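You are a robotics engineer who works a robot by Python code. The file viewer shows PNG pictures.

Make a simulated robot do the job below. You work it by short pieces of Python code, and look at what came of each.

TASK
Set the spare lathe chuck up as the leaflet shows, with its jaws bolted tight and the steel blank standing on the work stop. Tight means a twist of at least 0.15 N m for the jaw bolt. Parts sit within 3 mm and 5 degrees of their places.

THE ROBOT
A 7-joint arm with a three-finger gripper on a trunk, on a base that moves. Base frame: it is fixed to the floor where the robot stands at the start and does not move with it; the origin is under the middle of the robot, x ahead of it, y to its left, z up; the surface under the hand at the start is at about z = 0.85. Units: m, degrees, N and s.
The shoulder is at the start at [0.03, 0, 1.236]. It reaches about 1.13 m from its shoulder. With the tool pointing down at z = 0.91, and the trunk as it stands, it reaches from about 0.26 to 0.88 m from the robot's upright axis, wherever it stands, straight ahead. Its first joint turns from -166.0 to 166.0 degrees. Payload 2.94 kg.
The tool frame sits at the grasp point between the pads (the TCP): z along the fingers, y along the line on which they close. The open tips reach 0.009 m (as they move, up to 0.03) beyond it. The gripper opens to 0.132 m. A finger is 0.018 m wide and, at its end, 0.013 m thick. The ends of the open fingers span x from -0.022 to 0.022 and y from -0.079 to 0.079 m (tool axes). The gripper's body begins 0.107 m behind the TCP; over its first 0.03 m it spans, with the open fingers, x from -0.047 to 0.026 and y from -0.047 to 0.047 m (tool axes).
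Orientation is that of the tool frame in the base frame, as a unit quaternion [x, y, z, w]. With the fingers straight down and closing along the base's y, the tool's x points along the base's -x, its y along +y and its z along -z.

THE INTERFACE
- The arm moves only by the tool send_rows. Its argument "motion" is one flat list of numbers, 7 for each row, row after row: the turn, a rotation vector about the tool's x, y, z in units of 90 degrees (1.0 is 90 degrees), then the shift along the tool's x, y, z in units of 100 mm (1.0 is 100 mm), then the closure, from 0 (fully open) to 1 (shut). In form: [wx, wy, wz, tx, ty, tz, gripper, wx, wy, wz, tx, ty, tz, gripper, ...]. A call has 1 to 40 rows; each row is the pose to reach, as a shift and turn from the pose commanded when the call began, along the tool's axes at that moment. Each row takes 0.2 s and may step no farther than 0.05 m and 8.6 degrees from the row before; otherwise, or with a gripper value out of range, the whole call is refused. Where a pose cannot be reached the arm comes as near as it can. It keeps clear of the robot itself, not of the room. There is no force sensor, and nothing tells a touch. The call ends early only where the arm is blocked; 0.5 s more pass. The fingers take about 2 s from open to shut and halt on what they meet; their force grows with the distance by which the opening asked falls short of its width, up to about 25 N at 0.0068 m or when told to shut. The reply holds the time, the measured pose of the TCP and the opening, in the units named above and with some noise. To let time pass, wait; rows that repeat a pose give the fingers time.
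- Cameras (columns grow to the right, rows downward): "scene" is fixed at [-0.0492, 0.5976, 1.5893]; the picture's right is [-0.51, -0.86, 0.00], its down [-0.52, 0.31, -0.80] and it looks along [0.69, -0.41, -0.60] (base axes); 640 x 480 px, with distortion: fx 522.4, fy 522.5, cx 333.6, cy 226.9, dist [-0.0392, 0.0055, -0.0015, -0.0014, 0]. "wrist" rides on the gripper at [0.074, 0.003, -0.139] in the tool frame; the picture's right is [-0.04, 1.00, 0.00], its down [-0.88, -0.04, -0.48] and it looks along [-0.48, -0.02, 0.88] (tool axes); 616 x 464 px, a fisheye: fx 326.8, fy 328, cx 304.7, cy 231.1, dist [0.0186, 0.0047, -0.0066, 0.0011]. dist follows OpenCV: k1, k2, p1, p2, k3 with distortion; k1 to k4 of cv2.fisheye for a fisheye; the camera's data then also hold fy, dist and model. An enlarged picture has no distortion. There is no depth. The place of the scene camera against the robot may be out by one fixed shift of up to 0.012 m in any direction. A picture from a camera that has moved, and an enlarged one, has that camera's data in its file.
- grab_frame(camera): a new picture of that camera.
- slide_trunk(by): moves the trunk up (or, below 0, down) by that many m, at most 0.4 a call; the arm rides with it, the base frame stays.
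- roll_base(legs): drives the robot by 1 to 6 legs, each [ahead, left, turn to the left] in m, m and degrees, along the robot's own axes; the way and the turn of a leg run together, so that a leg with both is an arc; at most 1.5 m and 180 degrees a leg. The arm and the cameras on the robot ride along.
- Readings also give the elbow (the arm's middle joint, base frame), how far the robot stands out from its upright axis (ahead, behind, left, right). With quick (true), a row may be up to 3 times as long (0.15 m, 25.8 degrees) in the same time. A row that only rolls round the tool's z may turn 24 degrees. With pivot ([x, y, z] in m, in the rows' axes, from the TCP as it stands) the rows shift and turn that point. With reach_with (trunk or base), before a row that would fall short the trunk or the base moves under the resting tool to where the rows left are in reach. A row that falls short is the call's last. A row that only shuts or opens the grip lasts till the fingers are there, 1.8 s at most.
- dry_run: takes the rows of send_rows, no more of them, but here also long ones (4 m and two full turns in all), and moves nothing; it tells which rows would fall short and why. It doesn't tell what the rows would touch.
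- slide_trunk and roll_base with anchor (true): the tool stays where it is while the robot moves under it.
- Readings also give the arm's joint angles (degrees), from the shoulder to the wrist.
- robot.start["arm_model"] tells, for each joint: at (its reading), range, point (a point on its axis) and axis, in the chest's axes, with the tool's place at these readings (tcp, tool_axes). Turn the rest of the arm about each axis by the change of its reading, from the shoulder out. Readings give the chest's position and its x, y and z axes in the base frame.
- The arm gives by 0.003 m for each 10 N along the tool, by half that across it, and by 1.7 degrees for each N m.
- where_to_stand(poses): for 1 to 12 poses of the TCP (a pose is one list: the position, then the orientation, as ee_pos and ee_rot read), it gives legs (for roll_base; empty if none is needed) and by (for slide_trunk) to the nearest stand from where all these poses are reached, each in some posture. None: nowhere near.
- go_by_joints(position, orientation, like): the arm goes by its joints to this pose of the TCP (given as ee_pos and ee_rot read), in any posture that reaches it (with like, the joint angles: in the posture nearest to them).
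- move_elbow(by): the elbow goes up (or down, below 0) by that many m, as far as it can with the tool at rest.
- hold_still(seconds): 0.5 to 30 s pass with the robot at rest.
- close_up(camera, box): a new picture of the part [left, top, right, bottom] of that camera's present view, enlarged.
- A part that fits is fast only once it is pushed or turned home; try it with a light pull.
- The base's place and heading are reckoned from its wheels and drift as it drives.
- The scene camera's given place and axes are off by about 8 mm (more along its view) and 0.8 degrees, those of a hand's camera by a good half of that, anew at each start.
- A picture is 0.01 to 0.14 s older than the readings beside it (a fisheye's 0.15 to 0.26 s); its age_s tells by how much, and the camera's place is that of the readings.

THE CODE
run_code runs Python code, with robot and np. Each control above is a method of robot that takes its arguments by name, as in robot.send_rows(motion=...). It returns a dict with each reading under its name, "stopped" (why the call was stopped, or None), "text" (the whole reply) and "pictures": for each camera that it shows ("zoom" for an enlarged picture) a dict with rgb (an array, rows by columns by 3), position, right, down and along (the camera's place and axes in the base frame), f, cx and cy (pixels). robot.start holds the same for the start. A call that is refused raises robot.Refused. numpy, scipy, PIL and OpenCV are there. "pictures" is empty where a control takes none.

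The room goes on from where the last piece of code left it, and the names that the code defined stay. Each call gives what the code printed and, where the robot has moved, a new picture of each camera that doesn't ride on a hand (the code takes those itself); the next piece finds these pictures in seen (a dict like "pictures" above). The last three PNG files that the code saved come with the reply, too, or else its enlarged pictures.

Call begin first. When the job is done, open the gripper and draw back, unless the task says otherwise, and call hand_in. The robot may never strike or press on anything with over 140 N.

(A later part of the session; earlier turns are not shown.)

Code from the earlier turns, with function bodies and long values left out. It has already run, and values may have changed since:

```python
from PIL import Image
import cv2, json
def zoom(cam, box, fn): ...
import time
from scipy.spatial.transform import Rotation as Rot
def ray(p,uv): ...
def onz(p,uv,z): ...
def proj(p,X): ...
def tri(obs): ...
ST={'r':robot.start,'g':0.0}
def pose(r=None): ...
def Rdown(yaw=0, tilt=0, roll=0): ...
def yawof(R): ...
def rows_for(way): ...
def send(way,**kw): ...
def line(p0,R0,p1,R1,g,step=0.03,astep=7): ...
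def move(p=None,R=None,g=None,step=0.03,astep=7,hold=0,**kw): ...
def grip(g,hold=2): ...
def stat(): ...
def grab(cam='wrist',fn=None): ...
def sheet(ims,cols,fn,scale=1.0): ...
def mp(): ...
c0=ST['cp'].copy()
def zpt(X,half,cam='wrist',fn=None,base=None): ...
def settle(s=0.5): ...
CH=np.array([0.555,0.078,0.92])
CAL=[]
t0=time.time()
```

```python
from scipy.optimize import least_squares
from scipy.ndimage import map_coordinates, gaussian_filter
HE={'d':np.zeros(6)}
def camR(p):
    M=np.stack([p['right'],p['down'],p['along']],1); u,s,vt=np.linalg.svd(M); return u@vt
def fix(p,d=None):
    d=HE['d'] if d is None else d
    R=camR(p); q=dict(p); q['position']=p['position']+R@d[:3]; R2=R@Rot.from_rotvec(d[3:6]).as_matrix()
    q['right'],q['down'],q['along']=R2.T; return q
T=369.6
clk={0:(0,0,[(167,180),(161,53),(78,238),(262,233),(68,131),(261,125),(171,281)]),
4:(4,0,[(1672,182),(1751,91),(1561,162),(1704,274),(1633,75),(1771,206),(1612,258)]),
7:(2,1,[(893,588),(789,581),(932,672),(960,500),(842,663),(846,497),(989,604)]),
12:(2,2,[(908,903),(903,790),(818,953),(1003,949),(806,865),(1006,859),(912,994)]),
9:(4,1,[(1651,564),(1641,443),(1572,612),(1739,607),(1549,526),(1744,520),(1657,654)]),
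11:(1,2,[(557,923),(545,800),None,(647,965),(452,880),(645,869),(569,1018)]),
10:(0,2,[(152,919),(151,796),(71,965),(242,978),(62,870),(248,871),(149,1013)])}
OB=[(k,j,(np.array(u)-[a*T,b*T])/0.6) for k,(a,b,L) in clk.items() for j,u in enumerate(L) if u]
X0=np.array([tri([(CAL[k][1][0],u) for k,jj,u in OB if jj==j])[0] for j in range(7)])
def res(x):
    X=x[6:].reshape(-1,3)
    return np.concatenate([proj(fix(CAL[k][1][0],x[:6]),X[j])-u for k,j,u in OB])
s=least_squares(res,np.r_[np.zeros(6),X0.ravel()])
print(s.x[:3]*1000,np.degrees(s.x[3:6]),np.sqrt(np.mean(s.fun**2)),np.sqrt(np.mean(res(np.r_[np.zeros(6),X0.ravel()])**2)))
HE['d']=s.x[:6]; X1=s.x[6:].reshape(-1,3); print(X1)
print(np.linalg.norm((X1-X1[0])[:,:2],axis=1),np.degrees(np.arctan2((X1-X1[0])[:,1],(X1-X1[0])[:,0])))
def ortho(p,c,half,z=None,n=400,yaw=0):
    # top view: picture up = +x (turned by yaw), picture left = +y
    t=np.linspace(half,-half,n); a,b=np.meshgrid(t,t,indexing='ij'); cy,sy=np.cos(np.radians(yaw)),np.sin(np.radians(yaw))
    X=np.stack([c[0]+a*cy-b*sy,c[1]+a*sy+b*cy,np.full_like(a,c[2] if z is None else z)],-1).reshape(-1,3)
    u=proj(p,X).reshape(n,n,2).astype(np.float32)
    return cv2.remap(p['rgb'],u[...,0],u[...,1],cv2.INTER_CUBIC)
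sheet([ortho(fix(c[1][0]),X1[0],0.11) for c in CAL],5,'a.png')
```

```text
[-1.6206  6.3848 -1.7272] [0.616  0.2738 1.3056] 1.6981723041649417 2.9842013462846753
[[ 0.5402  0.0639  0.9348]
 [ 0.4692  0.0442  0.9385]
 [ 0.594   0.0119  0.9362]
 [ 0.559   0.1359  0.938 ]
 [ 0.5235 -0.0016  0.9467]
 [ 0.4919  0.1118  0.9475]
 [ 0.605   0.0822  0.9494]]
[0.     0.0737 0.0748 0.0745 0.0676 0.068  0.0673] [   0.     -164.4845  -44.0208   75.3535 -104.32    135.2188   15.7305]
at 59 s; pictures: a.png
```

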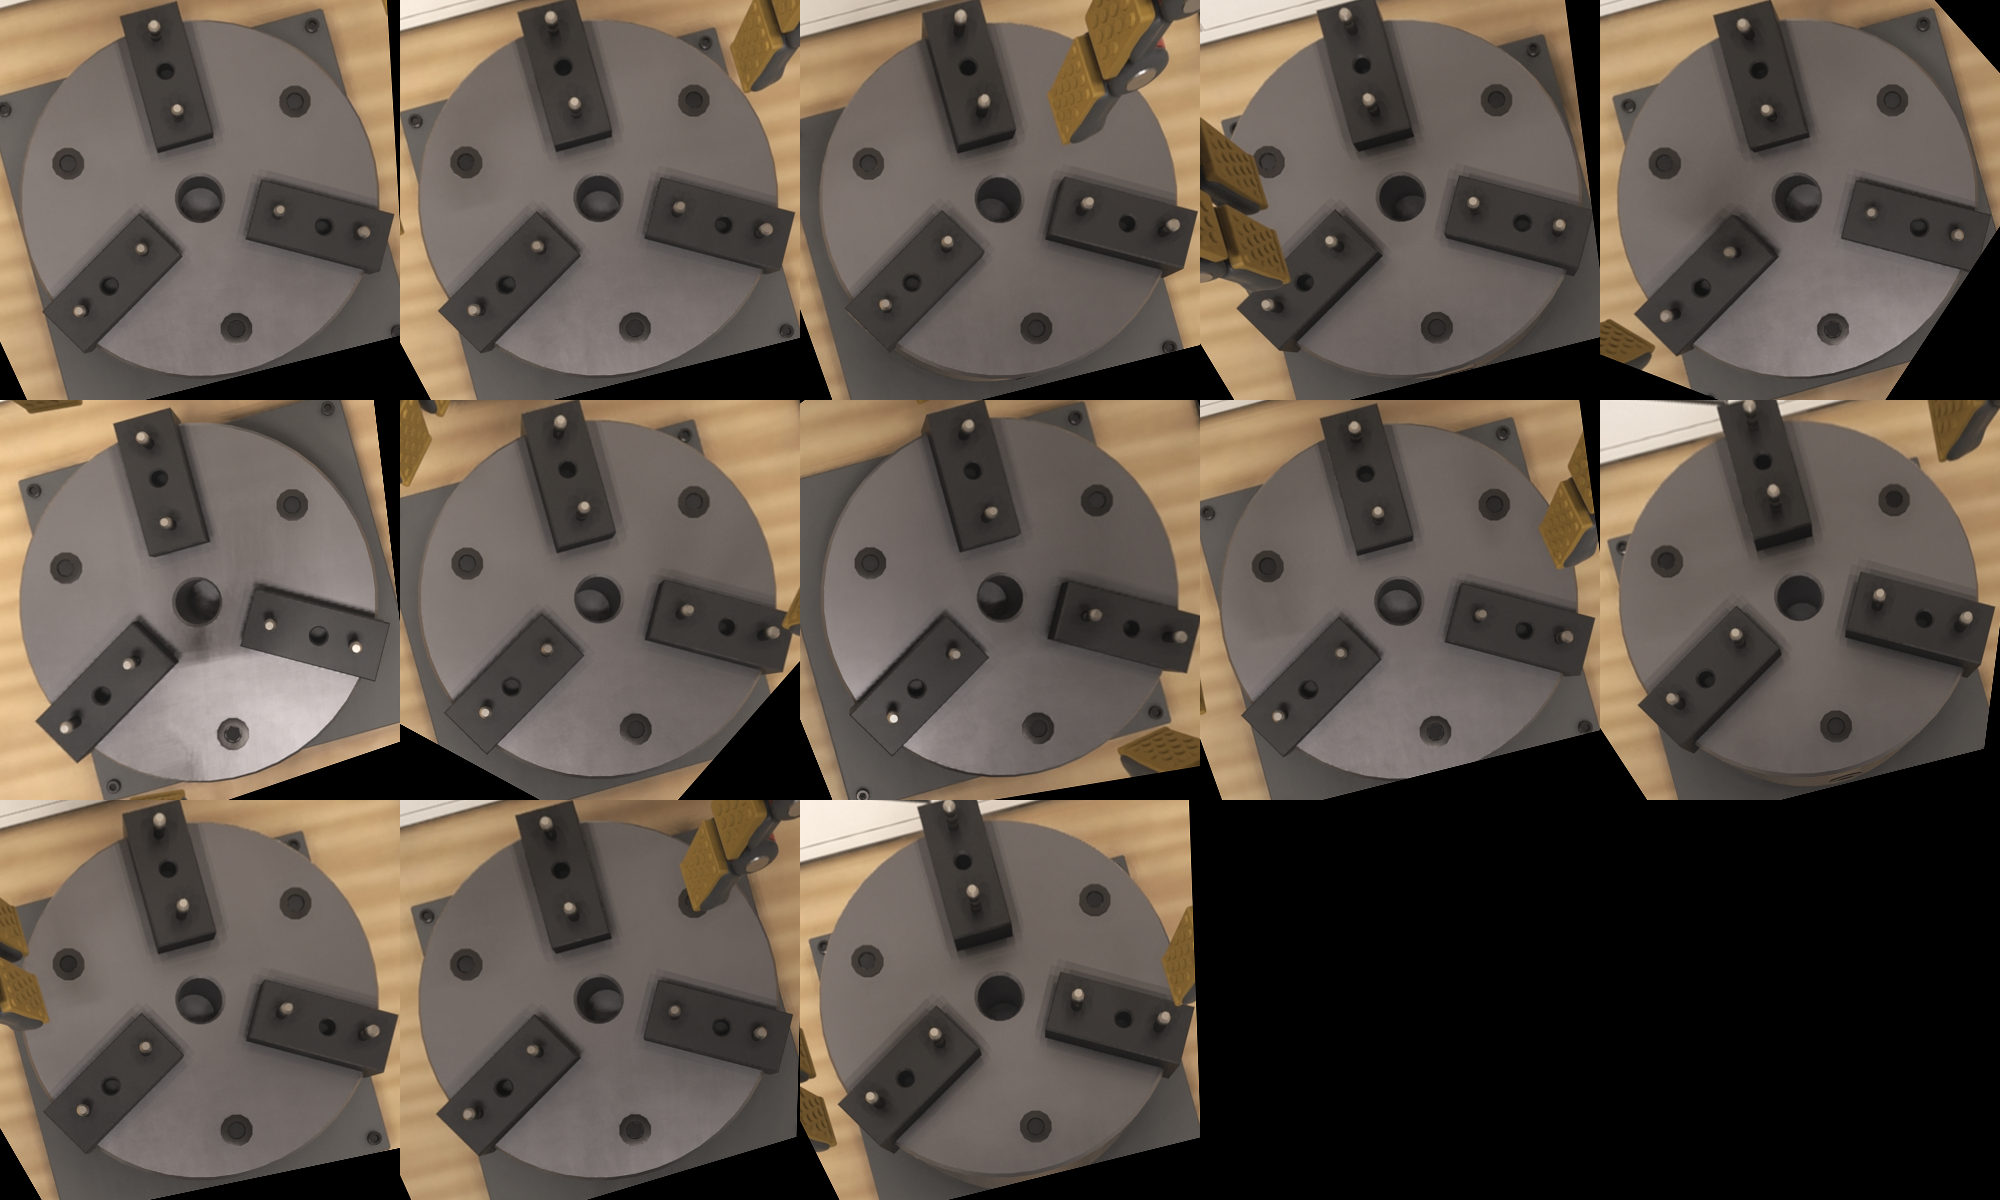

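```python
def gray(p,s=0.7):
    k='_g%.2f'%s
    if k not in p: p[k]=gaussian_filter(p['rgb'].astype(float).mean(2),s)
    return p[k]
def circ(p,c,r,w,pol=1,n=72,it=2,img=None,fixr=False,ang=None):
    # edge fit of a level circle; pol=+1: brighter outside
    c=np.array(c,float); G=gray(p) if img is None else img
    for _ in range(it):
        a=np.linspace(0,2*np.pi,n,endpoint=False) if ang is None else np.radians(ang); t=np.linspace(-w,w,41)
        D=np.stack([np.cos(a),np.sin(a),0*a],1)
        X=c+D[:,None]*(r+t)[None,:,None]; u=proj(p,X.reshape(-1,3))
        I=map_coordinates(G,[u[:,1],u[:,0]],order=3,cval=np.nan,prefilter=True).reshape(len(a),-1)
        g=np.gradient(I,axis=1); g=np.abs(g) if pol==0 else g*pol
        ok=np.isfinite(g).all(1); g=np.nan_to_num(g); k=g[:,1:-1].argmax(1)+1; i=np.arange(len(a))
        den=g[i,k-1]-2*g[i,k]+g[i,k+1]; sub=np.clip(np.where(den<0,0.5*(g[i,k-1]-g[i,k+1])/np.where(den<0,den,-1),0),-1,1)
        rr=r+t[k]+sub*(t[1]-t[0]); E=(c+D*rr[:,None])[ok]
        if len(E)<10: return c,r,9,0
        f=lambda x:(np.hypot(E[:,0]*1000-x[0],E[:,1]*1000-x[1])-(r*1000 if fixr else x[2]))
        s=least_squares(f,[c[0]*1000,c[1]*1000,r*1000],loss='cauchy',f_scale=0.15)
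        c[:2]=s.x[:2]/1000; r=r if fixr else s.x[2]/1000; w=max(w*0.6,0.0005)
    return c,r,np.median(np.abs(s.fun)),np.mean(np.abs(s.fun)<0.3)*len(E)/len(a)
rad=[0.0135,0.0086,0.0086,0.0086,0.0048,0.0048,0.0048]
OB2=[]
for k,c in enumerate(CAL):
    p=fix(c[1][0]); gray(p); out=[]
    off=np.zeros(3)
    for j in [1,2,3,0,4,5,6]:
        cc,r,e,fr=circ(p,X1[j]+off,rad[j],0.003 if j<4 else 0.002,it=3)
        if fr>0.75:
            OB2.append((k,j,proj(p,cc)))
            if j==1: off=cc-X1[j]
        out.append('%d: %.1f %.1f r%.2f e%.2f %.2f'%(j,*(cc-X1[j])[:2]*1000,r*1000,e,fr))
    print(k,' | '.join(out))
```

```text
0 1: 0.2 -0.2 r8.61 e0.08 0.88 | 2: -0.1 -0.1 r8.72 e0.07 1.00 | 3: 0.3 -0.2 r8.71 e0.08 0.97 | 0: 0.1 0.3 r12.89 e0.17 0.65 | 4: 0.2 -0.1 r4.55 e0.08 0.82 | 5: 0.4 -0.1 r5.23 e0.02 0.96 | 6: -0.3 -0.5 r4.39 e0.08 0.83
1 1: 0.4 0.6 r8.63 e0.07 0.88 | 2: 0.2 0.6 r8.75 e0.08 0.99 | 3: 0.7 0.5 r8.75 e0.07 0.94 | 0: 0.5 0.9 r12.81 e0.13 0.64 | 4: 0.4 0.6 r4.49 e0.09 0.85 | 5: 0.3 0.2 r4.63 e0.16 0.74 | 6: -0.5 0.2 r4.25 e0.06 0.89
2 1: -0.3 0.6 r8.66 e0.07 1.00 | 2: 0.8 1.0 r11.27 e0.59 0.31 | 3: -0.4 0.1 r8.70 e0.07 1.00 | 0: -0.1 0.7 r12.58 e0.13 0.71 | 4: -0.6 0.8 r4.32 e0.06 0.94 | 5: -0.6 0.6 r4.56 e0.10 0.76 | 6: -2.1 0.9 r4.17 e0.06 0.86
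3 1: 0.2 -1.3 r8.71 e0.06 1.00 | 2: 0.4 -1.3 r8.79 e0.08 1.00 | 3: 0.6 -1.2 r8.84 e0.12 0.76 | 0: 0.8 -1.2 r12.70 e0.14 0.75 | 4: -0.0 -1.8 r4.52 e0.09 0.75 | 5: 0.2 -1.6 r4.46 e0.09 0.76 | 6: -0.6 -2.6 r4.18 e0.03 0.89
4 1: 0.2 1.1 r8.72 e0.07 0.96 | 2: 0.6 1.1 r8.77 e0.06 1.00 | 3: 0.7 1.0 r8.75 e0.07 1.00 | 0: 0.7 0.9 r12.92 e0.15 0.65 | 4: 0.4 0.9 r4.70 e0.11 0.76 | 5: 0.7 0.7 r4.53 e0.09 0.75 | 6: 0.4 0.1 r4.35 e0.09 0.81
5 1: -1.6 0.9 r8.75 e0.07 1.00 | 2: -1.7 1.1 r8.70 e0.08 1.00 | 3: -1.3 0.1 r8.68 e0.08 1.00 | 0: -0.7 0.6 r12.87 e0.18 0.60 | 4: -1.5 0.5 r5.23 e0.01 1.00 | 5: -1.3 0.9 r5.14 e0.05 0.88 | 6: -1.1 -0.3 r4.41 e0.11 0.75
6 1: -0.1 1.0 r8.66 e0.07 0.89 | 2: -0.4 0.8 r8.74 e0.08 1.00 | 3: 0.3 0.8 r8.72 e0.09 1.00 | 0: 0.1 1.2 r12.78 e0.15 0.67 | 4: -0.2 1.1 r4.37 e0.06 0.89 | 5: -0.0 0.6 r5.22 e0.02 1.00 | 6: -0.7 1.3 r4.34 e0.08 0.79
7 1: 0.9 0.2 r8.66 e0.08 0.89 | 2: 0.6 -0.7 r8.79 e0.07 1.00 | 3: 0.9 -0.5 r8.69 e0.07 1.00 | 0: 1.1 0.1 r12.73 e0.16 0.69 | 4: 0.7 0.1 r4.31 e0.06 0.90 | 5: 0.6 -0.6 r5.21 e0.03 1.00 | 6: 0.7 0.5 r4.40 e0.09 0.85
8 1: -1.2 0.5 r8.62 e0.08 0.89 | 2: -1.8 0.4 r8.72 e0.07 1.00 | 3: -1.1 -0.0 r8.70 e0.07 1.00 | 0: -0.4 0.4 r13.82 e0.02 0.99 | 4: -1.5 0.6 r4.51 e0.11 0.81 | 5: -1.0 0.4 r5.19 e0.03 1.00 | 6: -2.1 0.0 r4.37 e0.10 0.81
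9 1: 0.5 -0.1 r8.68 e0.07 1.00 | 2: 0.1 0.4 r8.77 e0.08 1.00 | 3: 0.4 -0.0 r8.79 e0.09 0.99 | 0: 0.9 0.3 r12.54 e0.10 0.76 | 4: 0.2 -0.1 r4.36 e0.06 0.86 | 5: 0.1 -0.3 r4.46 e0.06 0.78 | 6: -1.8 -0.4 r4.11 e0.07 0.89
10 1: -0.9 0.3 r8.67 e0.07 0.93 | 2: -1.3 -0.2 r8.76 e0.07 1.00 | 3: -0.4 -0.1 r8.74 e0.07 1.00 | 0: -0.7 0.3 r12.75 e0.12 0.67 | 4: -1.2 0.1 r4.39 e0.09 0.83 | 5: -1.1 -0.1 r4.67 e0.13 0.71 | 6: -1.8 -0.0 r4.29 e0.08 0.88
11 1: -0.4 -0.0 r8.67 e0.06 0.92 | 2: -0.3 0.2 r8.77 e0.11 0.68 | 3: -0.3 0.2 r8.77 e0.08 1.00 | 0: -0.2 0.1 r12.87 e0.15 0.67 | 4: -0.3 -0.1 r4.60 e0.11 0.78 | 5: -0.5 -0.4 r4.57 e0.12 0.72 | 6: -0.9 -0.7 r4.32 e0.09 0.85
12 1: 0.4 -0.1 r8.68 e0.07 1.00 | 2: 0.2 -0.1 r8.81 e0.09 0.94 | 3: 0.6 -0.3 r8.80 e0.07 1.00 | 0: 0.9 0.0 r12.52 e0.12 0.76 | 4: -0.1 -0.3 r4.38 e0.07 0.82 | 5: 0.1 -0.4 r4.41 e0.07 0.89 | 6: -1.7 -0.9 r4.11 e0.05 0.90
at 59 s; pictures: none, as the robot has not moved
```

```python
OB3=[o for o in OB2 if o[1] in (1,2,3)]
def res(x):
    X=x[6:].reshape(-1,3)
    return np.concatenate([proj(fix(CAL[k][1][0],x[:6]),X[j-1])-u for k,j,u in OB3])
s=least_squares(res,np.r_[HE['d'],X1[1:4].ravel()])
print(s.x[:3]*1000,np.degrees(s.x[3:6]),np.sqrt(np.mean(s.fun**2)))
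print(s.x[6:].reshape(-1,3))
for k in range(13): print(k,[np.round(s.fun.reshape(-1,2)[i],1) for i,o in enumerate(OB3) if o[0]==k])
b=grab()
z1=zpt(X1[4],60,fn='a.png',base=b); z2=zpt(X1[0],51,fn='b.png',base=b); z3=zpt(X1[6],51,fn='c.png',base=b)
```

```text
[-2.8306  5.2658 -5.1759] [0.2917 0.5458 1.0326] 1.4445755081899716
[[0.4683 0.0434 0.9385]
 [0.5939 0.0118 0.9378]
 [0.5587 0.1365 0.9387]]
0 [array([ 1.4, -1. ]), array([ 0.7, -0.2]), array([ 1.1, -0.1])]
1 [array([-0.4, -1. ]), array([-0.1, -0.6]), array([-0.4, -1. ])]
2 [array([ 0. , -1.2]), array([0.8, 0. ])]
3 [array([2.5, 0.3]), array([ 2.9, -0.3]), array([ 1.5, -0.6])]
4 [array([ 0.6, -2.2]), array([ 1.6, -2.3]), array([ 0.8, -1.7])]
5 [array([-2.2, -1.5]), array([-1.5, -1.4]), array([-1.9,  0.2])]
6 [array([-1.6,  2. ]), array([-1.2,  1.2]), array([-1.7,  1.6])]
7 [array([-2.1,  0.3]), array([-1.6, -1.1]), array([-1.2, -0.4])]
8 [array([-1.8,  2. ]), array([-1.1,  2.3]), array([-1.1,  1.5])]
9 [array([ 2.2, -0.4]), array([0.4, 0.5]), array([0.9, 0.5])]
10 [array([-1.1,  4. ]), array([-0.3,  2.8]), array([-0.9,  2.2])]
11 [array([1.6, 1.4]), array([0.7, 0.7])]
12 [array([ 0.4, -2.4]), array([ 0.5, -1.4]), array([ 0.3, -2. ])]
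at 59 s; pictures: a.png, b.png, c.png
```

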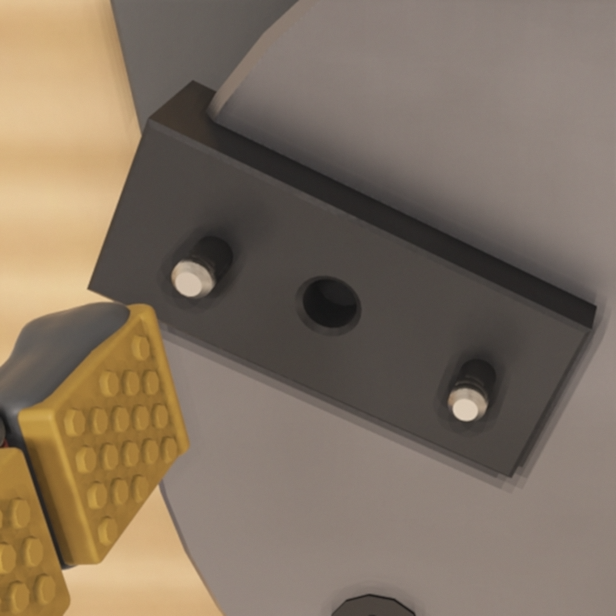

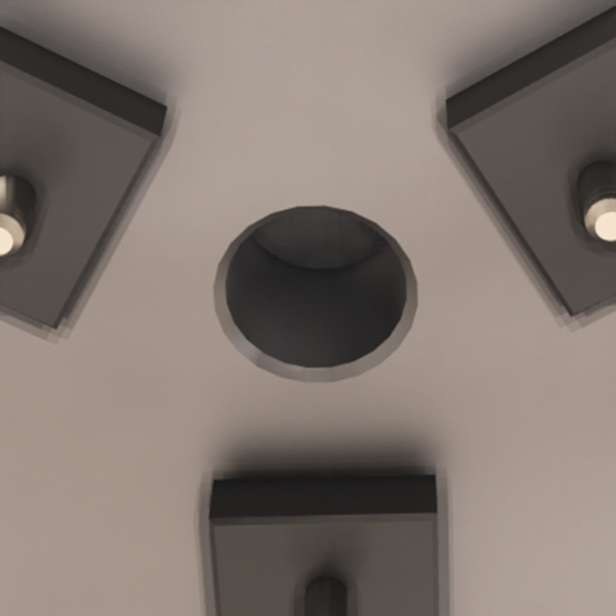

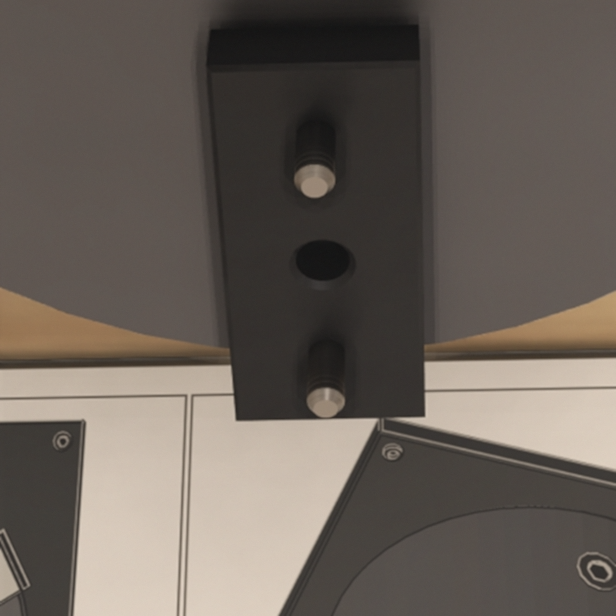

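```python
HE['d']=s.x[:6].copy(); SC=s.x[6:].reshape(-1,3).copy()
def corr(p,v):
    # v: shift (m) and turn (rad) of the camera in the base frame, about the camera
    q=dict(p); R=Rot.from_rotvec(v[3:]).as_matrix()
    q['position']=p['position']+v[:3]
    for k in ('right','down','along'): q[k]=R@p[k]
    return q
V=[]
for k,c in enumerate(CAL):
    gray(c[1][0]); p=fix(c[1][0]); ob=[o for o in OB3 if o[0]==k]
    f=lambda v:np.r_[np.concatenate([proj(corr(p,v),SC[j-1])-u for _,j,u in ob])/0.3,v[:3]/0.0006,v[3:]/0.002]
    V.append(least_squares(f,np.zeros(6)).x)
V=np.array(V)
C0=SC.mean(0); print(C0)
PV=[corr(fix(c[1][0]),v) for c,v in zip(CAL,V)]
th=15.5
def pol(r,a,z): return np.array([C0[0]+r*np.cos(np.radians(a)),C0[1]+r*np.sin(np.radians(a)),z])
ims=[]
for z in (0.958,0.961,0.964):
    o=np.mean([ortho(p,pol(0.066,th+240,z),0.04,n=500,yaw=th+240).astype(float) for p in PV],0); ims.append(np.clip(o*1.5,0,255).astype(np.uint8))
for z in (0.945,0.948,0.951):
    o=np.mean([ortho(p,pol(0.066,th+240,z),0.04,n=500,yaw=th+240).astype(float) for p in PV],0); ims.append(np.clip(o*2,0,255).astype(np.uint8))
sheet(ims,3,'a.png')
```

```text
[0.5403 0.0639 0.9383]
at 59 s; pictures: a.png
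```

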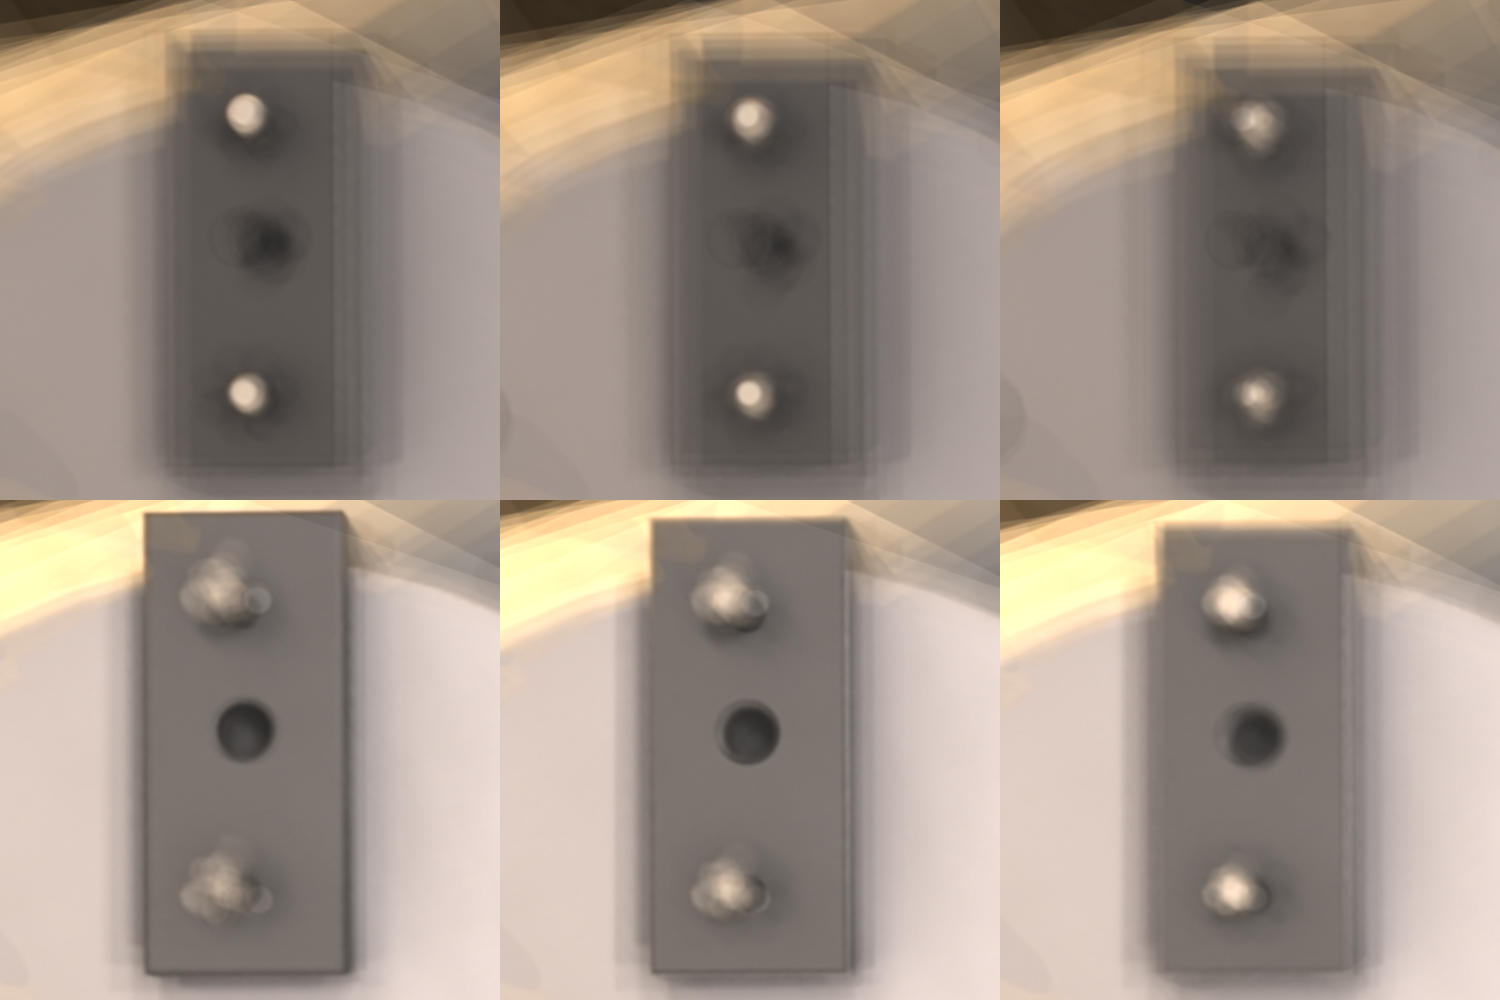

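```python
FE={}
for i in range(3):
    FE['s%d'%i]=[SC[i].copy(),0.0087,1,0.001]
    a=th+120*i
    FE['h%d'%i]=[pol(0.0686,a,0.9475),0.0052,0,0.0005]
    FE['pi%d'%i]=[pol(0.0432,a,0.9605),0.0018,-1,0.0006]
    FE['po%d'%i]=[pol(0.0873,a,0.9605),0.0018,-1,0.0006]
FE['bore']=[np.array([C0[0],C0[1],0.9378]),0.0138,0,0.0006]
names=list(FE)
def circ_t(p,name):
    c,r,polr,w=FE[name]
    return circ(p,c,r,w,pol=polr,it=2,fixr=False)
for rep in range(3):
    OBS=[]
    for k,p in enumerate(PV):
        for n in names:
            c,r,e,fr=circ_t(p,n)
            if fr>0.85 and abs(r-FE[n][1])<0.00025 and e<0.1: OBS.append((k,n,proj(p,c),r,e))
    cnt={n:sum(o[1]==n for o in OBS) for n in names}
    def res(x):
        d=x[:6]; v=x[6:6+78].reshape(13,6); X=x[84:].reshape(-1,3)
        P=[corr(fix(CAL[k][1][0],d),v[k]) for k in range(13)]
        return np.r_[np.concatenate([proj(P[k],X[names.index(n)])-u for k,n,u,_,_ in OBS])/0.25,(v[:,:3]/0.0005).ravel(),(v[:,3:]/0.002).ravel(),(X-np.array([FE[n][0] for n in names])).ravel()/0.005]
    s=least_squares(res,np.r_[HE['d'],V.ravel(),np.array([FE[n][0] for n in names]).ravel()],loss='soft_l1',x_scale=1e-3,max_nfev=15)
    HE['d']=s.x[:6].copy();V=s.x[6:84].reshape(13,6).copy()
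    for n,X in zip(names,s.x[84:].reshape(-1,3)): FE[n][0]=X.copy()
    PV=[corr(fix(c[1][0]),v) for c,v in zip(CAL,V)]
    print(cnt,np.sqrt(np.mean(s.fun[:2*len(OBS)]**2))*0.25)
print(HE['d'][:3]*1000,np.degrees(HE['d'][3:]))
print(np.c_[V[:,:3]*1000,np.degrees(V[:,3:])].round(2))
C0=np.mean([FE['s%d'%i][0] for i in range(3)],0);print(C0)
for n in names:
    d=FE[n][0]-C0; print(n,FE[n][0],'r %.2f a %.2f z %.2f'%(np.hypot(*d[:2])*1000,np.degrees(np.arctan2(d[1],d[0]))%120,d[2]*1000),np.round(np.mean([o[3] for o in OBS if o[1]==n])*1000,2))
```

```text
{'s0': 13, 'h0': 8, 'pi0': 12, 'po0': 1, 's1': 11, 'h1': 13, 'pi1': 12, 'po1': 5, 's2': 11, 'h2': 3, 'pi2': 12, 'po2': 6, 'bore': 13} 0.05087429750013927
{'s0': 13, 'h0': 8, 'pi0': 11, 'po0': 1, 's1': 11, 'h1': 13, 'pi1': 13, 'po1': 6, 's2': 12, 'h2': 10, 'pi2': 12, 'po2': 4, 'bore': 13} 0.04562186484383024
{'s0': 13, 'h0': 8, 'pi0': 11, 'po0': 1, 's1': 11, 'h1': 13, 'pi1': 13, 'po1': 6, 's2': 12, 'h2': 10, 'pi2': 12, 'po2': 4, 'bore': 13} 0.04541159317542018
[ 0.1017  3.9925 -5.0342] [-0.0049 -0.0286  0.6261]
[[-0.6   0.65  0.36  0.07  0.05 -0.03]
 [-0.13 -0.37 -0.13 -0.01  0.    0.02]
 [-0.39 -0.07  0.24 -0.    0.02  0.03]
 [ 0.18  0.89 -0.63  0.09 -0.    0.02]
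 [-0.46 -0.12 -0.5  -0.05  0.09 -0.01]
 [ 0.38 -0.35  0.39 -0.01 -0.05 -0.02]
 [ 0.12 -0.5   0.02 -0.07 -0.04 -0.03]
 [-0.29 -0.02  0.04 -0.02  0.06 -0.06]
 [ 0.73 -0.29  0.09 -0.06 -0.03 -0.03]
 [-0.15  0.33  0.45  0.01 -0.03  0.02]
 [ 0.96  0.14  0.27 -0.03 -0.07  0.05]
 [ 0.15  0.39 -0.58  0.07 -0.01  0.04]
 [-0.04 -0.16 -0.4  -0.02  0.05  0.02]]
[0.5403 0.0639 0.9391]
s0 [0.4685 0.0434 0.9392] r 74.59 a 75.96 z 0.08 8.73
h0 [0.6062 0.0827 0.9487] r 68.63 a 15.95 z 9.61 5.16
pi0 [0.5813 0.0756 0.9608] r 42.73 a 15.94 z 21.66 2.0
po0 [0.6245 0.088  0.9606] r 87.63 a 15.96 z 21.53 2.04
s1 [0.5939 0.012  0.9391] r 74.58 a 75.96 z -0.04 8.82
h1 [0.4909 0.1116 0.9488] r 68.59 a 15.96 z 9.69 5.22
pi1 [0.5095 0.0936 0.9607] r 42.75 a 15.99 z 21.64 1.98
po1 [0.4773 0.1247 0.9608] r 87.49 a 15.98 z 21.70 2.01
s2 [0.5584 0.1362 0.9391] r 74.59 a 75.96 z -0.04 8.8
h2 [ 0.5236 -0.0027  0.9488] r 68.60 a 15.97 z 9.68 5.22
pi2 [0.5299 0.0224 0.9607] r 42.77 a 15.94 z 21.64 1.98
po2 [ 0.519  -0.021   0.9608] r 87.51 a 15.94 z 21.68 2.01
bore [0.5403 0.0639 0.9388] r 0.02 a 12.23 z -0.27 13.79
at 59 s; pictures: none, as the robot has not moved
```

```python
MOD={}
def cp_(r,a,z): return np.array([r*np.cos(np.radians(a)),r*np.sin(np.radians(a)),z])
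for i in range(3):
    MOD['s%d'%i]=(cp_(0.075,180+120*i,0.0003),0.00882,1,0.001)
    MOD['h%d'%i]=(cp_(0.069,120*i,0.010),0.00525,0,0.0005)
    MOD['pi%d'%i]=(cp_(0.043,120*i,0.022),0.0020,-1,0.0006)
    MOD['po%d'%i]=(cp_(0.088,120*i,0.022),0.0020,-1,0.0006)
MOD['bore']=(np.zeros(3),0.01387,0,0.0006)
def Rz(a): return Rot.from_euler('z',a,degrees=True)
def res(x):
    d=x[:6]; v=x[6:84].reshape(13,6); c=x[84:87]; R=Rot.from_rotvec(x[87:90])
    P=[corr(fix(CAL[k][1][0],d),v[k]) for k in range(13)]
    return np.r_[np.concatenate([proj(P[k],c+R.apply(MOD[n][0]))-u for k,n,u,_,_ in OBS])/0.1,(v[:,:3]/0.0005).ravel(),(v[:,3:]/0.002).ravel()]
s=least_squares(res,np.r_[HE['d'],V.ravel(),C0,0,0,np.radians(15.96)],loss='soft_l1',x_scale=1e-3,max_nfev=15)
HE['d']=s.x[:6].copy();V=s.x[6:84].reshape(13,6).copy()
CK={'c':s.x[84:87].copy(),'R':Rot.from_rotvec(s.x[87:90])}
print(HE['d'][:3]*1000,np.degrees(HE['d'][3:]),CK['c'],np.degrees(s.x[87:90]),np.sqrt(np.mean(s.fun[:2*len(OBS)]**2))*0.1)
print(np.c_[V[:,:3]*1000,np.degrees(V[:,3:])].round(2))
# camera in tool frame
Ts=[]
for b,zs in CAL:
    p=fix(zs[0]); e,R=p['ee']; Ts.append(np.r_[R.inv().apply(zs[0]['position']-e),(R.inv()*Rot.from_matrix(camR(zs[0]))).as_rotvec(),R.inv().apply(p['position']-e)])
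Ts=np.array(Ts);print(Ts.mean(0),Ts.std(0))
CAMT0=Ts.mean(0)[:3]; CAMR0=Rot.from_rotvec(Ts.mean(0)[3:6])
def toolof(p):
    # tool pose that belongs to a (raw or corrected) wrist picture; p must be fix()ed
    Rc=Rot.from_matrix(camR(p))*Rot.from_rotvec(HE['d'][3:]).inv(); pos=p['position']-Rc.apply(HE['d'][:3])
    R=Rc*CAMR0.inv(); return pos-R.apply(CAMT0),R
# scene camera against the chuck
b=grab('scene')
zs=zpt(CK['c']+[0.0,0,0],62,cam='scene',base=b,fn='a.png'); print(zs['f'])
print({n:proj(zs,CK['c']+CK['R'].apply(MOD[n][0])).round(0) for n in MOD})
```

```text
[ 0.0205  4.2827 -6.7811] [-0.0317  0.0073  0.5639] [0.5403 0.0638 0.9391] [ 0.0177 -0.0109 16.0305] 0.04651345586446759
[[-0.65  0.98  0.74  0.01  0.03 -0.03]
 [-0.12 -0.54 -0.24  0.03 -0.02  0.03]
 [-0.63  0.1   0.28  0.01  0.02  0.03]
 [ 0.19  0.54 -0.66  0.08 -0.    0.02]
 [-0.43 -0.08 -0.49 -0.05  0.08 -0.01]
 [ 0.46 -0.37  0.38  0.01 -0.05 -0.01]
 [ 0.18 -0.51  0.02 -0.07 -0.05 -0.03]
 [-0.3  -0.05  0.01 -0.02  0.04 -0.08]
 [ 0.8  -0.31  0.12 -0.08  0.04 -0.04]
 [-0.05  0.41  0.42  0.01 -0.06  0.01]
 [ 1.26  0.17  0.34 -0.08 -0.04  0.04]
 [ 0.27  0.46 -0.56  0.1   0.01  0.05]
 [-0.32 -0.42 -0.56 -0.    0.04  0.02]]
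[ 0.0744  0.0027 -0.1401 -0.3827 -0.3999  1.5768  0.0738  0.0027 -0.1481] [0.0009 0.0011 0.0007 0.0012 0.0011 0.0011 0.0009 0.0011 0.0007]
2012.3
{'s0': array([446., 307.]), 'h0': array([213., 167.]), 'pi0': array([255., 169.]), 'po0': array([186., 133.]), 's1': array([335., 151.]), 'h1': array([306., 314.]), 'pi1': array([314., 260.]), 'po1': array([304., 322.]), 's2': array([180., 267.]), 'h2': array([447., 199.]), 'pi2': array([403., 190.]), 'po2': array([484., 174.]), 'bore': array([320., 240.])}
at 59 s; pictures: a.png
```

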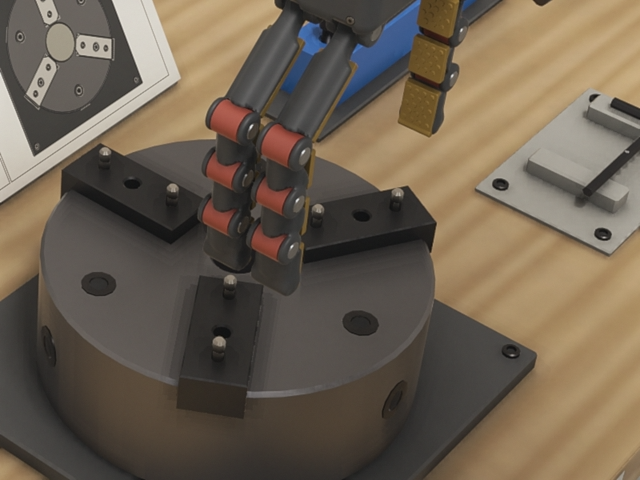

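```python
print(np.c_[Ts[:,:3]*1000,np.degrees(Ts[:,3:6])].round(2))
A=[];B=[]
for b,zs in CAL:
    e,R=zs[0]['ee']; A.append(np.c_[R.as_matrix(),np.eye(3)]);B.append(zs[0]['position']-e)
A=np.vstack(A);B=np.concatenate(B);x=np.linalg.lstsq(A,B,rcond=None)[0];print(x*1000,(B-A@x).reshape(-1,3)*1000)
print([ (b['position']-zs[0]['position']) for b,zs in CAL])
```

```text
[[  73.75    1.1  -138.74  -22.02  -22.84   90.31]
 [  73.97    2.73 -139.65  -21.92  -22.85   90.37]
 [  73.02    1.56 -140.76  -21.81  -22.92   90.32]
 [  74.36    1.86 -140.63  -21.91  -22.99   90.39]
 [  74.98    2.74 -140.47  -22.01  -22.98   90.27]
 [  75.12    5.34 -140.18  -21.94  -23.02   90.32]
 [  74.55    3.03 -140.76  -21.88  -22.87   90.36]
 [  72.86    3.22 -140.28  -21.93  -22.85   90.29]
 [  75.43    2.64 -139.84  -21.99  -22.86   90.32]
 [  74.77    2.05 -140.4   -21.97  -22.86   90.43]
 [  76.      1.26 -138.42  -21.99  -22.86   90.5 ]
 [  73.97    4.07 -140.86  -21.83  -23.01   90.26]
 [  74.17    3.02 -140.7   -21.83  -22.95   90.36]]
[  73.903     3.8459 -136.7054   -0.1256   -1.5409    3.4654] [[ 1.0919 -1.0247 -1.413 ]
 [ 0.3919  0.4753 -0.513 ]
 [ 1.6503 -0.3543  0.6005]
 [ 0.3018 -0.4842  0.4674]
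 [ 0.5392  0.0474  0.2965]
 [-1.1343  0.0972  0.0205]
 [-0.7984  1.0749  0.5869]
 [ 0.0057  0.3383  0.1153]
 [-0.1487  0.1987 -0.0419]
 [-1.0556 -0.6973 -0.1207]
 [-1.2615 -1.0428 -1.133 ]
 [ 0.3104  0.7017  0.6095]
 [ 0.1072  0.6696  0.5249]]
[array([0., 0., 0.]), array([0., 0., 0.]), array([0., 0., 0.]), array([0., 0., 0.]), array([0., 0., 0.]), array([0., 0., 0.]), array([0., 0., 0.]), array([0., 0., 0.]), array([0., 0., 0.]), array([0., 0., 0.]), array([0., 0., 0.]), array([0., 0., 0.]), array([0., 0., 0.])]
at 59 s; pictures: none, as the robot has not moved
```

```python
TP=[corr(fix(c[1][0]),v) for c,v in zip(CAL,V)]  # true camera poses by sight
for lab in ('ee','cam'):
    A=[];B=[]
    for (b,zs),p in zip(CAL,TP):
        e,R=zs[0]['ee']; 
        if lab=='cam': e=zs[0]['position']
        A.append(np.c_[R.as_matrix(),np.eye(3)]);B.append(p['position']-e)
    A=np.vstack(A);B=np.concatenate(B);x=np.linalg.lstsq(A,B,rcond=None)[0];rr=(B-A@x).reshape(-1,3)*1000;print(lab,x*1000,rr.std(0));print(rr.round(2))
rr=np.array([(zs[0]['ee'][1].inv()*Rot.from_matrix(camR(p))).as_rotvec() for (b,zs),p in zip(CAL,TP)]);print(np.degrees(rr).std(0))
print(pose(),grab()['position'])
for i in range(3):
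    move(ST['cp']+[0,0,0.01]); 
    for j in range(2):
        settle(); e,R=pose(); print(e,R.inv().apply(grab()['position']-e)*1000)
```

```text
ee [  73.3322    3.8501 -144.6429   -0.1009   -1.5242    3.5149] [0.5861 0.4716 0.4896]
[[ 0.38 -0.09 -0.66]
 [ 0.22 -0.1  -0.74]
 [ 0.97 -0.27  0.89]
 [ 0.43  0.03 -0.18]
 [ 0.07 -0.09 -0.18]
 [-0.7  -0.34  0.42]
 [-0.66  0.55  0.62]
 [-0.34  0.3   0.14]
 [ 0.61 -0.14  0.1 ]
 [-1.17 -0.33  0.31]
 [-0.06 -0.9  -0.77]
 [ 0.52  1.14  0.06]
 [-0.27  0.23 -0.02]]
cam [-0.5708  0.0043 -7.9376  0.0248  0.0166  0.0495] [0.5393 0.4488 0.432 ]
[[-0.71  0.94  0.75]
 [-0.17 -0.57 -0.22]
 [-0.68  0.08  0.29]
 [ 0.13  0.52 -0.64]
 [-0.47 -0.14 -0.47]
 [ 0.43 -0.43  0.4 ]
 [ 0.13 -0.52  0.03]
 [-0.35 -0.04  0.02]
 [ 0.76 -0.34  0.15]
 [-0.12  0.37  0.43]
 [ 1.21  0.15  0.36]
 [ 0.21  0.44 -0.55]
 [-0.37 -0.44 -0.55]]
[0.0654 0.0591 0.0509]
(array([0.4822, 0.0583, 1.02  ]), Rotation.from_matrix(array([[-0.9537, -0.3006,  0.004 ],
                            [-0.3006,  0.9538,  0.0006],
                            [-0.004 , -0.0006, -1.    ]]))) [0.41   0.0388 1.1604]
[0.4825 0.0594 1.0299] [  72.5404    2.92   -138.7446]
[0.4827 0.0594 1.0298] [  72.5404    2.92   -138.7446]
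[0.4824 0.0583 1.04  ] [  72.9364    3.7207 -140.3918]
[0.4826 0.0584 1.0399] [  73.3089    3.7939 -140.3464]
[0.4822 0.0602 1.051 ] [  74.3655    1.8659 -140.0963]
[0.4824 0.0603 1.0509] [  74.5772    1.7832 -139.9483]
at 64 s; pictures: scene
```

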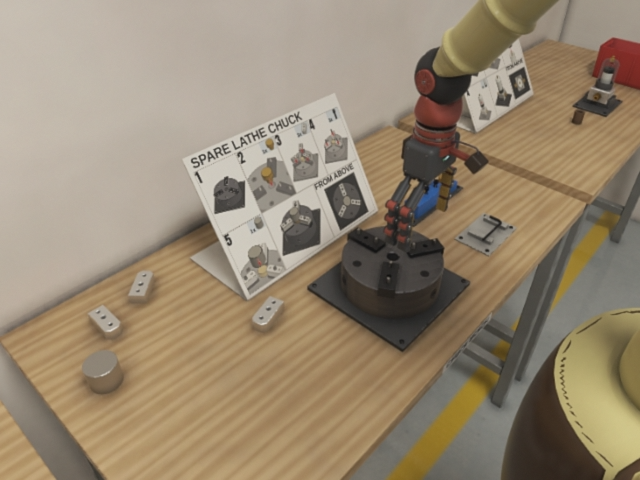

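```python
CAMT0=np.array([0.074,0.003,-0.139])
def W_(x): return CK['c']+CK['R'].apply(x)
def fitpose(zs,skip=(),verbose=False,sp=0.001,sr=0.002,v0=None,first=True):
    # zs: corrected pictures of one camera at one pose -> correction v
    v=np.zeros(6) if v0 is None else v0.copy()
    for z in zs: gray(z)
    for stage in ((0,1,2) if first else (1,2)):
        ob=[]
        for z in zs:
            p=corr(z,v); H,Wd=z['rgb'].shape[:2]
            for n,(c,r,po,w) in MOD.items():
                if n in skip or (stage==0 and n[0]!='s'): continue
                u=proj(p,W_(c))
                if not(0<u[0]<Wd and 0<u[1]<H): continue
                cc,rr,e,fr=circ(p,W_(c),r,0.003 if stage==0 else w,pol=po,it=3 if stage==0 else 2)
                if fr>0.8 and abs(rr-r)<0.00025 and e<0.11: ob.append((z,n,proj(p,cc)))
        if not ob: continue
        f=lambda v:np.r_[np.concatenate([(proj(corr(z,v),W_(MOD[n][0]))-u)/(z['f']*0.00015) for z,n,u in ob]),v[:3]/sp,v[3:]/sr]
        s=least_squares(f,v,loss='soft_l1',x_scale=1e-3); v=s.x
    if not ob: print('no features'); return v,[]
    if verbose: print([o[1] for o in ob],'rms',np.sqrt(np.mean(s.fun[:-6]**2)).round(2),v[:3]*1000,np.degrees(v[3:]))
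    return v,[o[1] for o in ob]
def zchuck(base=None,size=0.115):
    b=base or grab(); d=np.linalg.norm(b['position']-CK['c'])
    return zpt(CK['c'],min(225,int(327*size/d)),base=b)
def locate(verbose=False,**kw):
    z=fix(zchuck()); v,ob=fitpose([z],verbose=verbose,**kw); p=corr(z,v); t,R=toolof(p); return t,R,p,v
def rep(t,R): print('true',t,'true-cmd',np.round((t-ST['cp'])*1000,2),'rot',np.degrees((R*ST['cR'].inv()).as_rotvec()).round(2),'read-cmd',np.round((mp()-ST['cp'])*1000,1))
c0=np.array([0.54,0.064,1.03])
move(c0,Rdown(16));settle()
t0=time.time()
t,R,p,v=locate(True);rep(t,R); print(time.time()-t0)
for d in [(0,1,0),(0,2,0),(0,1,0),(0,0,0),(0,-1,0),(1,-1,0),(2,-1,0),(1,-1,0),(0,-1,0),(0,-1,-1),(0,-1,-3),(0,-1,-10),(0,-1,-20),(0,-1,0)]:
    move(c0+np.array(d)/1000,step=0.005);settle(); t,R,p,v=locate(); print(d,end=' ');rep(t,R)
```

```text
['s0', 'pi0', 'po0', 's1', 'h1', 'pi1', 'po1', 's2', 'h2', 'pi2', 'po2', 'bore'] rms 2.25 [-1.6775 -0.1764  0.2106] [-0.0535 -0.072  -0.0565]
true [0.5378 0.0625 1.0299] true-cmd [-2.24 -1.53 -0.1 ] rot [-0.09 -0.01  0.2 ] read-cmd [-0.9 -0.7 -0.8]
4.572518825531006
(0, 1, 0) true [0.5387 0.0633 1.0296] true-cmd [-1.26 -1.67 -0.37] rot [-0.09 -0.02  0.19] read-cmd [-0.7 -1.2 -1.5]
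(0, 2, 0) true [0.539  0.0656 1.0299] true-cmd [-0.98 -0.41 -0.06] rot [-0.07 -0.03  0.2 ] read-cmd [-0.5  0.6 -1. ]
(0, 1, 0) true [0.5392 0.0649 1.0304] true-cmd [-0.82 -0.15  0.39] rot [-0.08  0.01  0.19] read-cmd [-1.3  1.  -1. ]
(0, 0, 0) true [0.5393 0.0642 1.0306] true-cmd [-0.73  0.19  0.64] rot [-0.08 -0.07  0.21] read-cmd [-0.1  0.8  0.6]
(0, -1, 0) true [0.5385 0.0633 1.0307] true-cmd [-1.46  0.27  0.66] rot [-0.1  -0.01  0.19] read-cmd [-1.4  0.6 -1.3]
(1, -1, 0) true [0.5392 0.0627 1.0315] true-cmd [-1.82 -0.27  1.52] rot [-0.1  -0.01  0.2 ] read-cmd [-1.1  0.9  1.1]
(2, -1, 0) true [0.5399 0.0628 1.0318] true-cmd [-2.11 -0.17  1.79] rot [-0.09  0.02  0.2 ] read-cmd [-1.5  1.1  1.4]
(1, -1, 0) true [0.5399 0.0628 1.0318] true-cmd [-1.06 -0.17  1.76] rot [-0.08  0.    0.2 ] read-cmd [-0.4  1.1  1.4]
(0, -1, 0) true [0.5399 0.0628 1.0318] true-cmd [-0.08 -0.19  1.79] rot [-0.07  0.    0.2 ] read-cmd [0.6 1.1 1.4]
(0, -1, -1) true [0.5394 0.063  1.0304] true-cmd [-0.56  0.05  1.44] rot [-0.11 -0.02  0.2 ] read-cmd [-0.4  0.2 -1. ]
(0, -1, -3) true [0.5393 0.0628 1.0283] true-cmd [-0.7  -0.23  1.32] rot [-0.09 -0.07  0.2 ] read-cmd [-0.5  0.2  0.3]
(0, -1, -10) true [0.5394 0.0621 1.0214] true-cmd [-0.56 -0.91  1.37] rot [-0.08 -0.07  0.2 ] read-cmd [-1.2 -0.3  0.5]
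(0, -1, -20) true [0.5393 0.0628 1.0117] true-cmd [-0.74 -0.2   1.7 ] rot [-0.06 -0.07  0.21] read-cmd [-1.9  0.1  0.8]
(0, -1, 0) true [0.5401 0.0632 1.0305] true-cmd [0.14 0.23 0.55] rot [-0.11  0.02  0.19] read-cmd [0.7 0.9 0. ]
at 80 s; pictures: scene, 195_zoom.png, 199_zoom.png, 203_zoom.png
```

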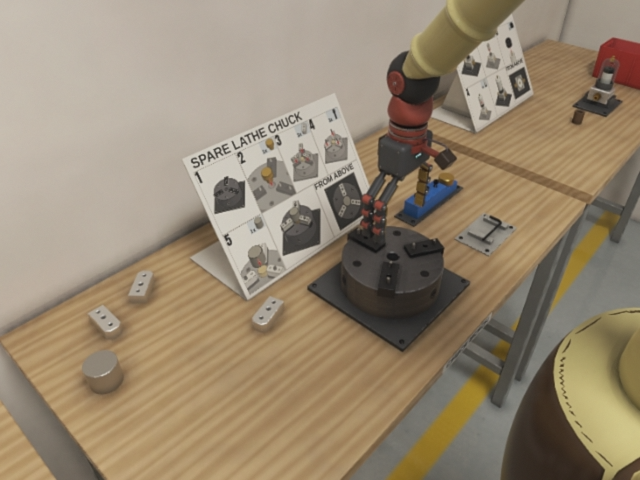

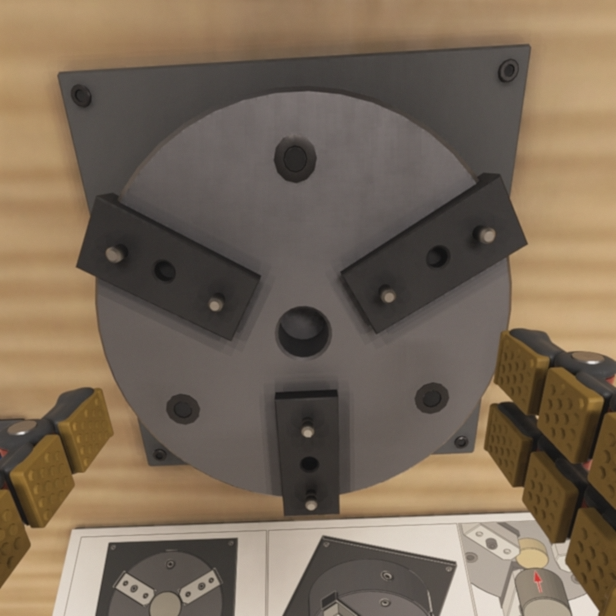

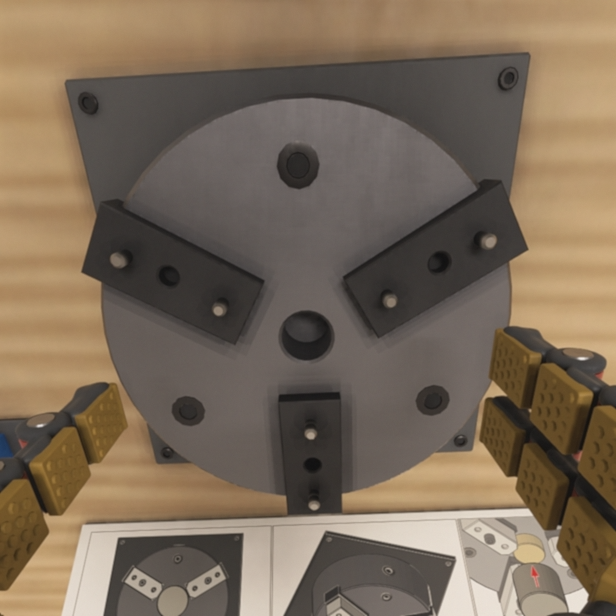

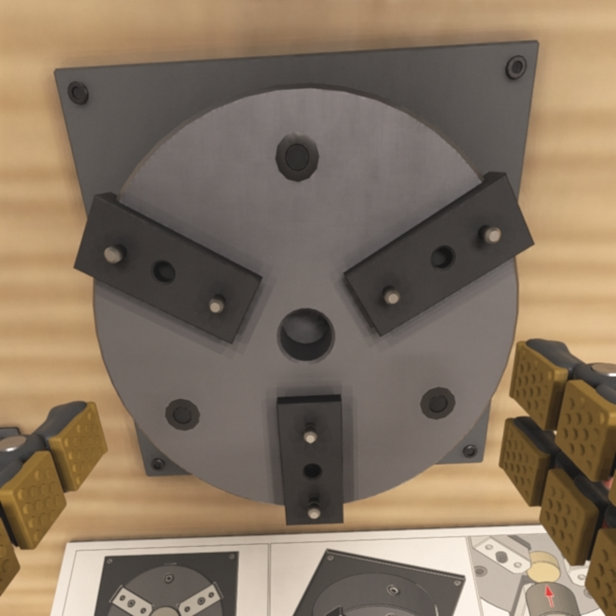

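```python
def zbox(box,cam='wrist',fn=None):
    p=robot.close_up(camera=cam,box=[int(x) for x in box])['pictures']['zoom']; p['cam']=cam;p['ee']=pose();p['q']=ST['r']['joint angles']
    if fn: Image.fromarray(p['rgb']).save(fn)
    return p
def intool(p):
    # the picture's camera in the tool frame
    p=fix(p); t,R=toolof(p); q=dict(p); q['position']=R.inv().apply(p['position']-t)
    for k in ('right','down','along'): q[k]=R.inv().apply(p[k])
    return q
def grid(im,step=50):
    im=im.copy()
    for x in range(0,im.shape[1],step):
        cv2.line(im,(x,0),(x,6),(255,0,0),1); cv2.putText(im,str(x),(x+2,16),0,0.35,(255,255,0),1)
    for y in range(step,im.shape[0],step):
        cv2.line(im,(0,y),(6,y),(255,0,0),1); cv2.putText(im,str(y),(8,y+4),0,0.35,(255,255,0),1)
    return im
move([0.45,0.25,1.0],Rdown(16),step=0.04); settle()
F0=[zbox([115,180,218,283]),zbox([400,160,503,263])]
grip(0.7);settle(); w7=ST['r']['grip_width']; F7=[zbox([215,165,318,268]),zbox([305,150,408,253])]
grip(0.9);settle(); w9=ST['r']['grip_width']; F9=[zbox([250,150,353,253])]
print(w7,w9)
sheet([z['rgb'] for z in F0],2,'a.png');sheet([z['rgb'] for z in F7],2,'b.png');sheet([z['rgb'] for z in F9],1,'c.png')
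SZ=zbox([335,215,455,305],'scene')
```

```text
0.0393 0.0135
at 88 s; pictures: scene, a.png, b.png, c.png
```

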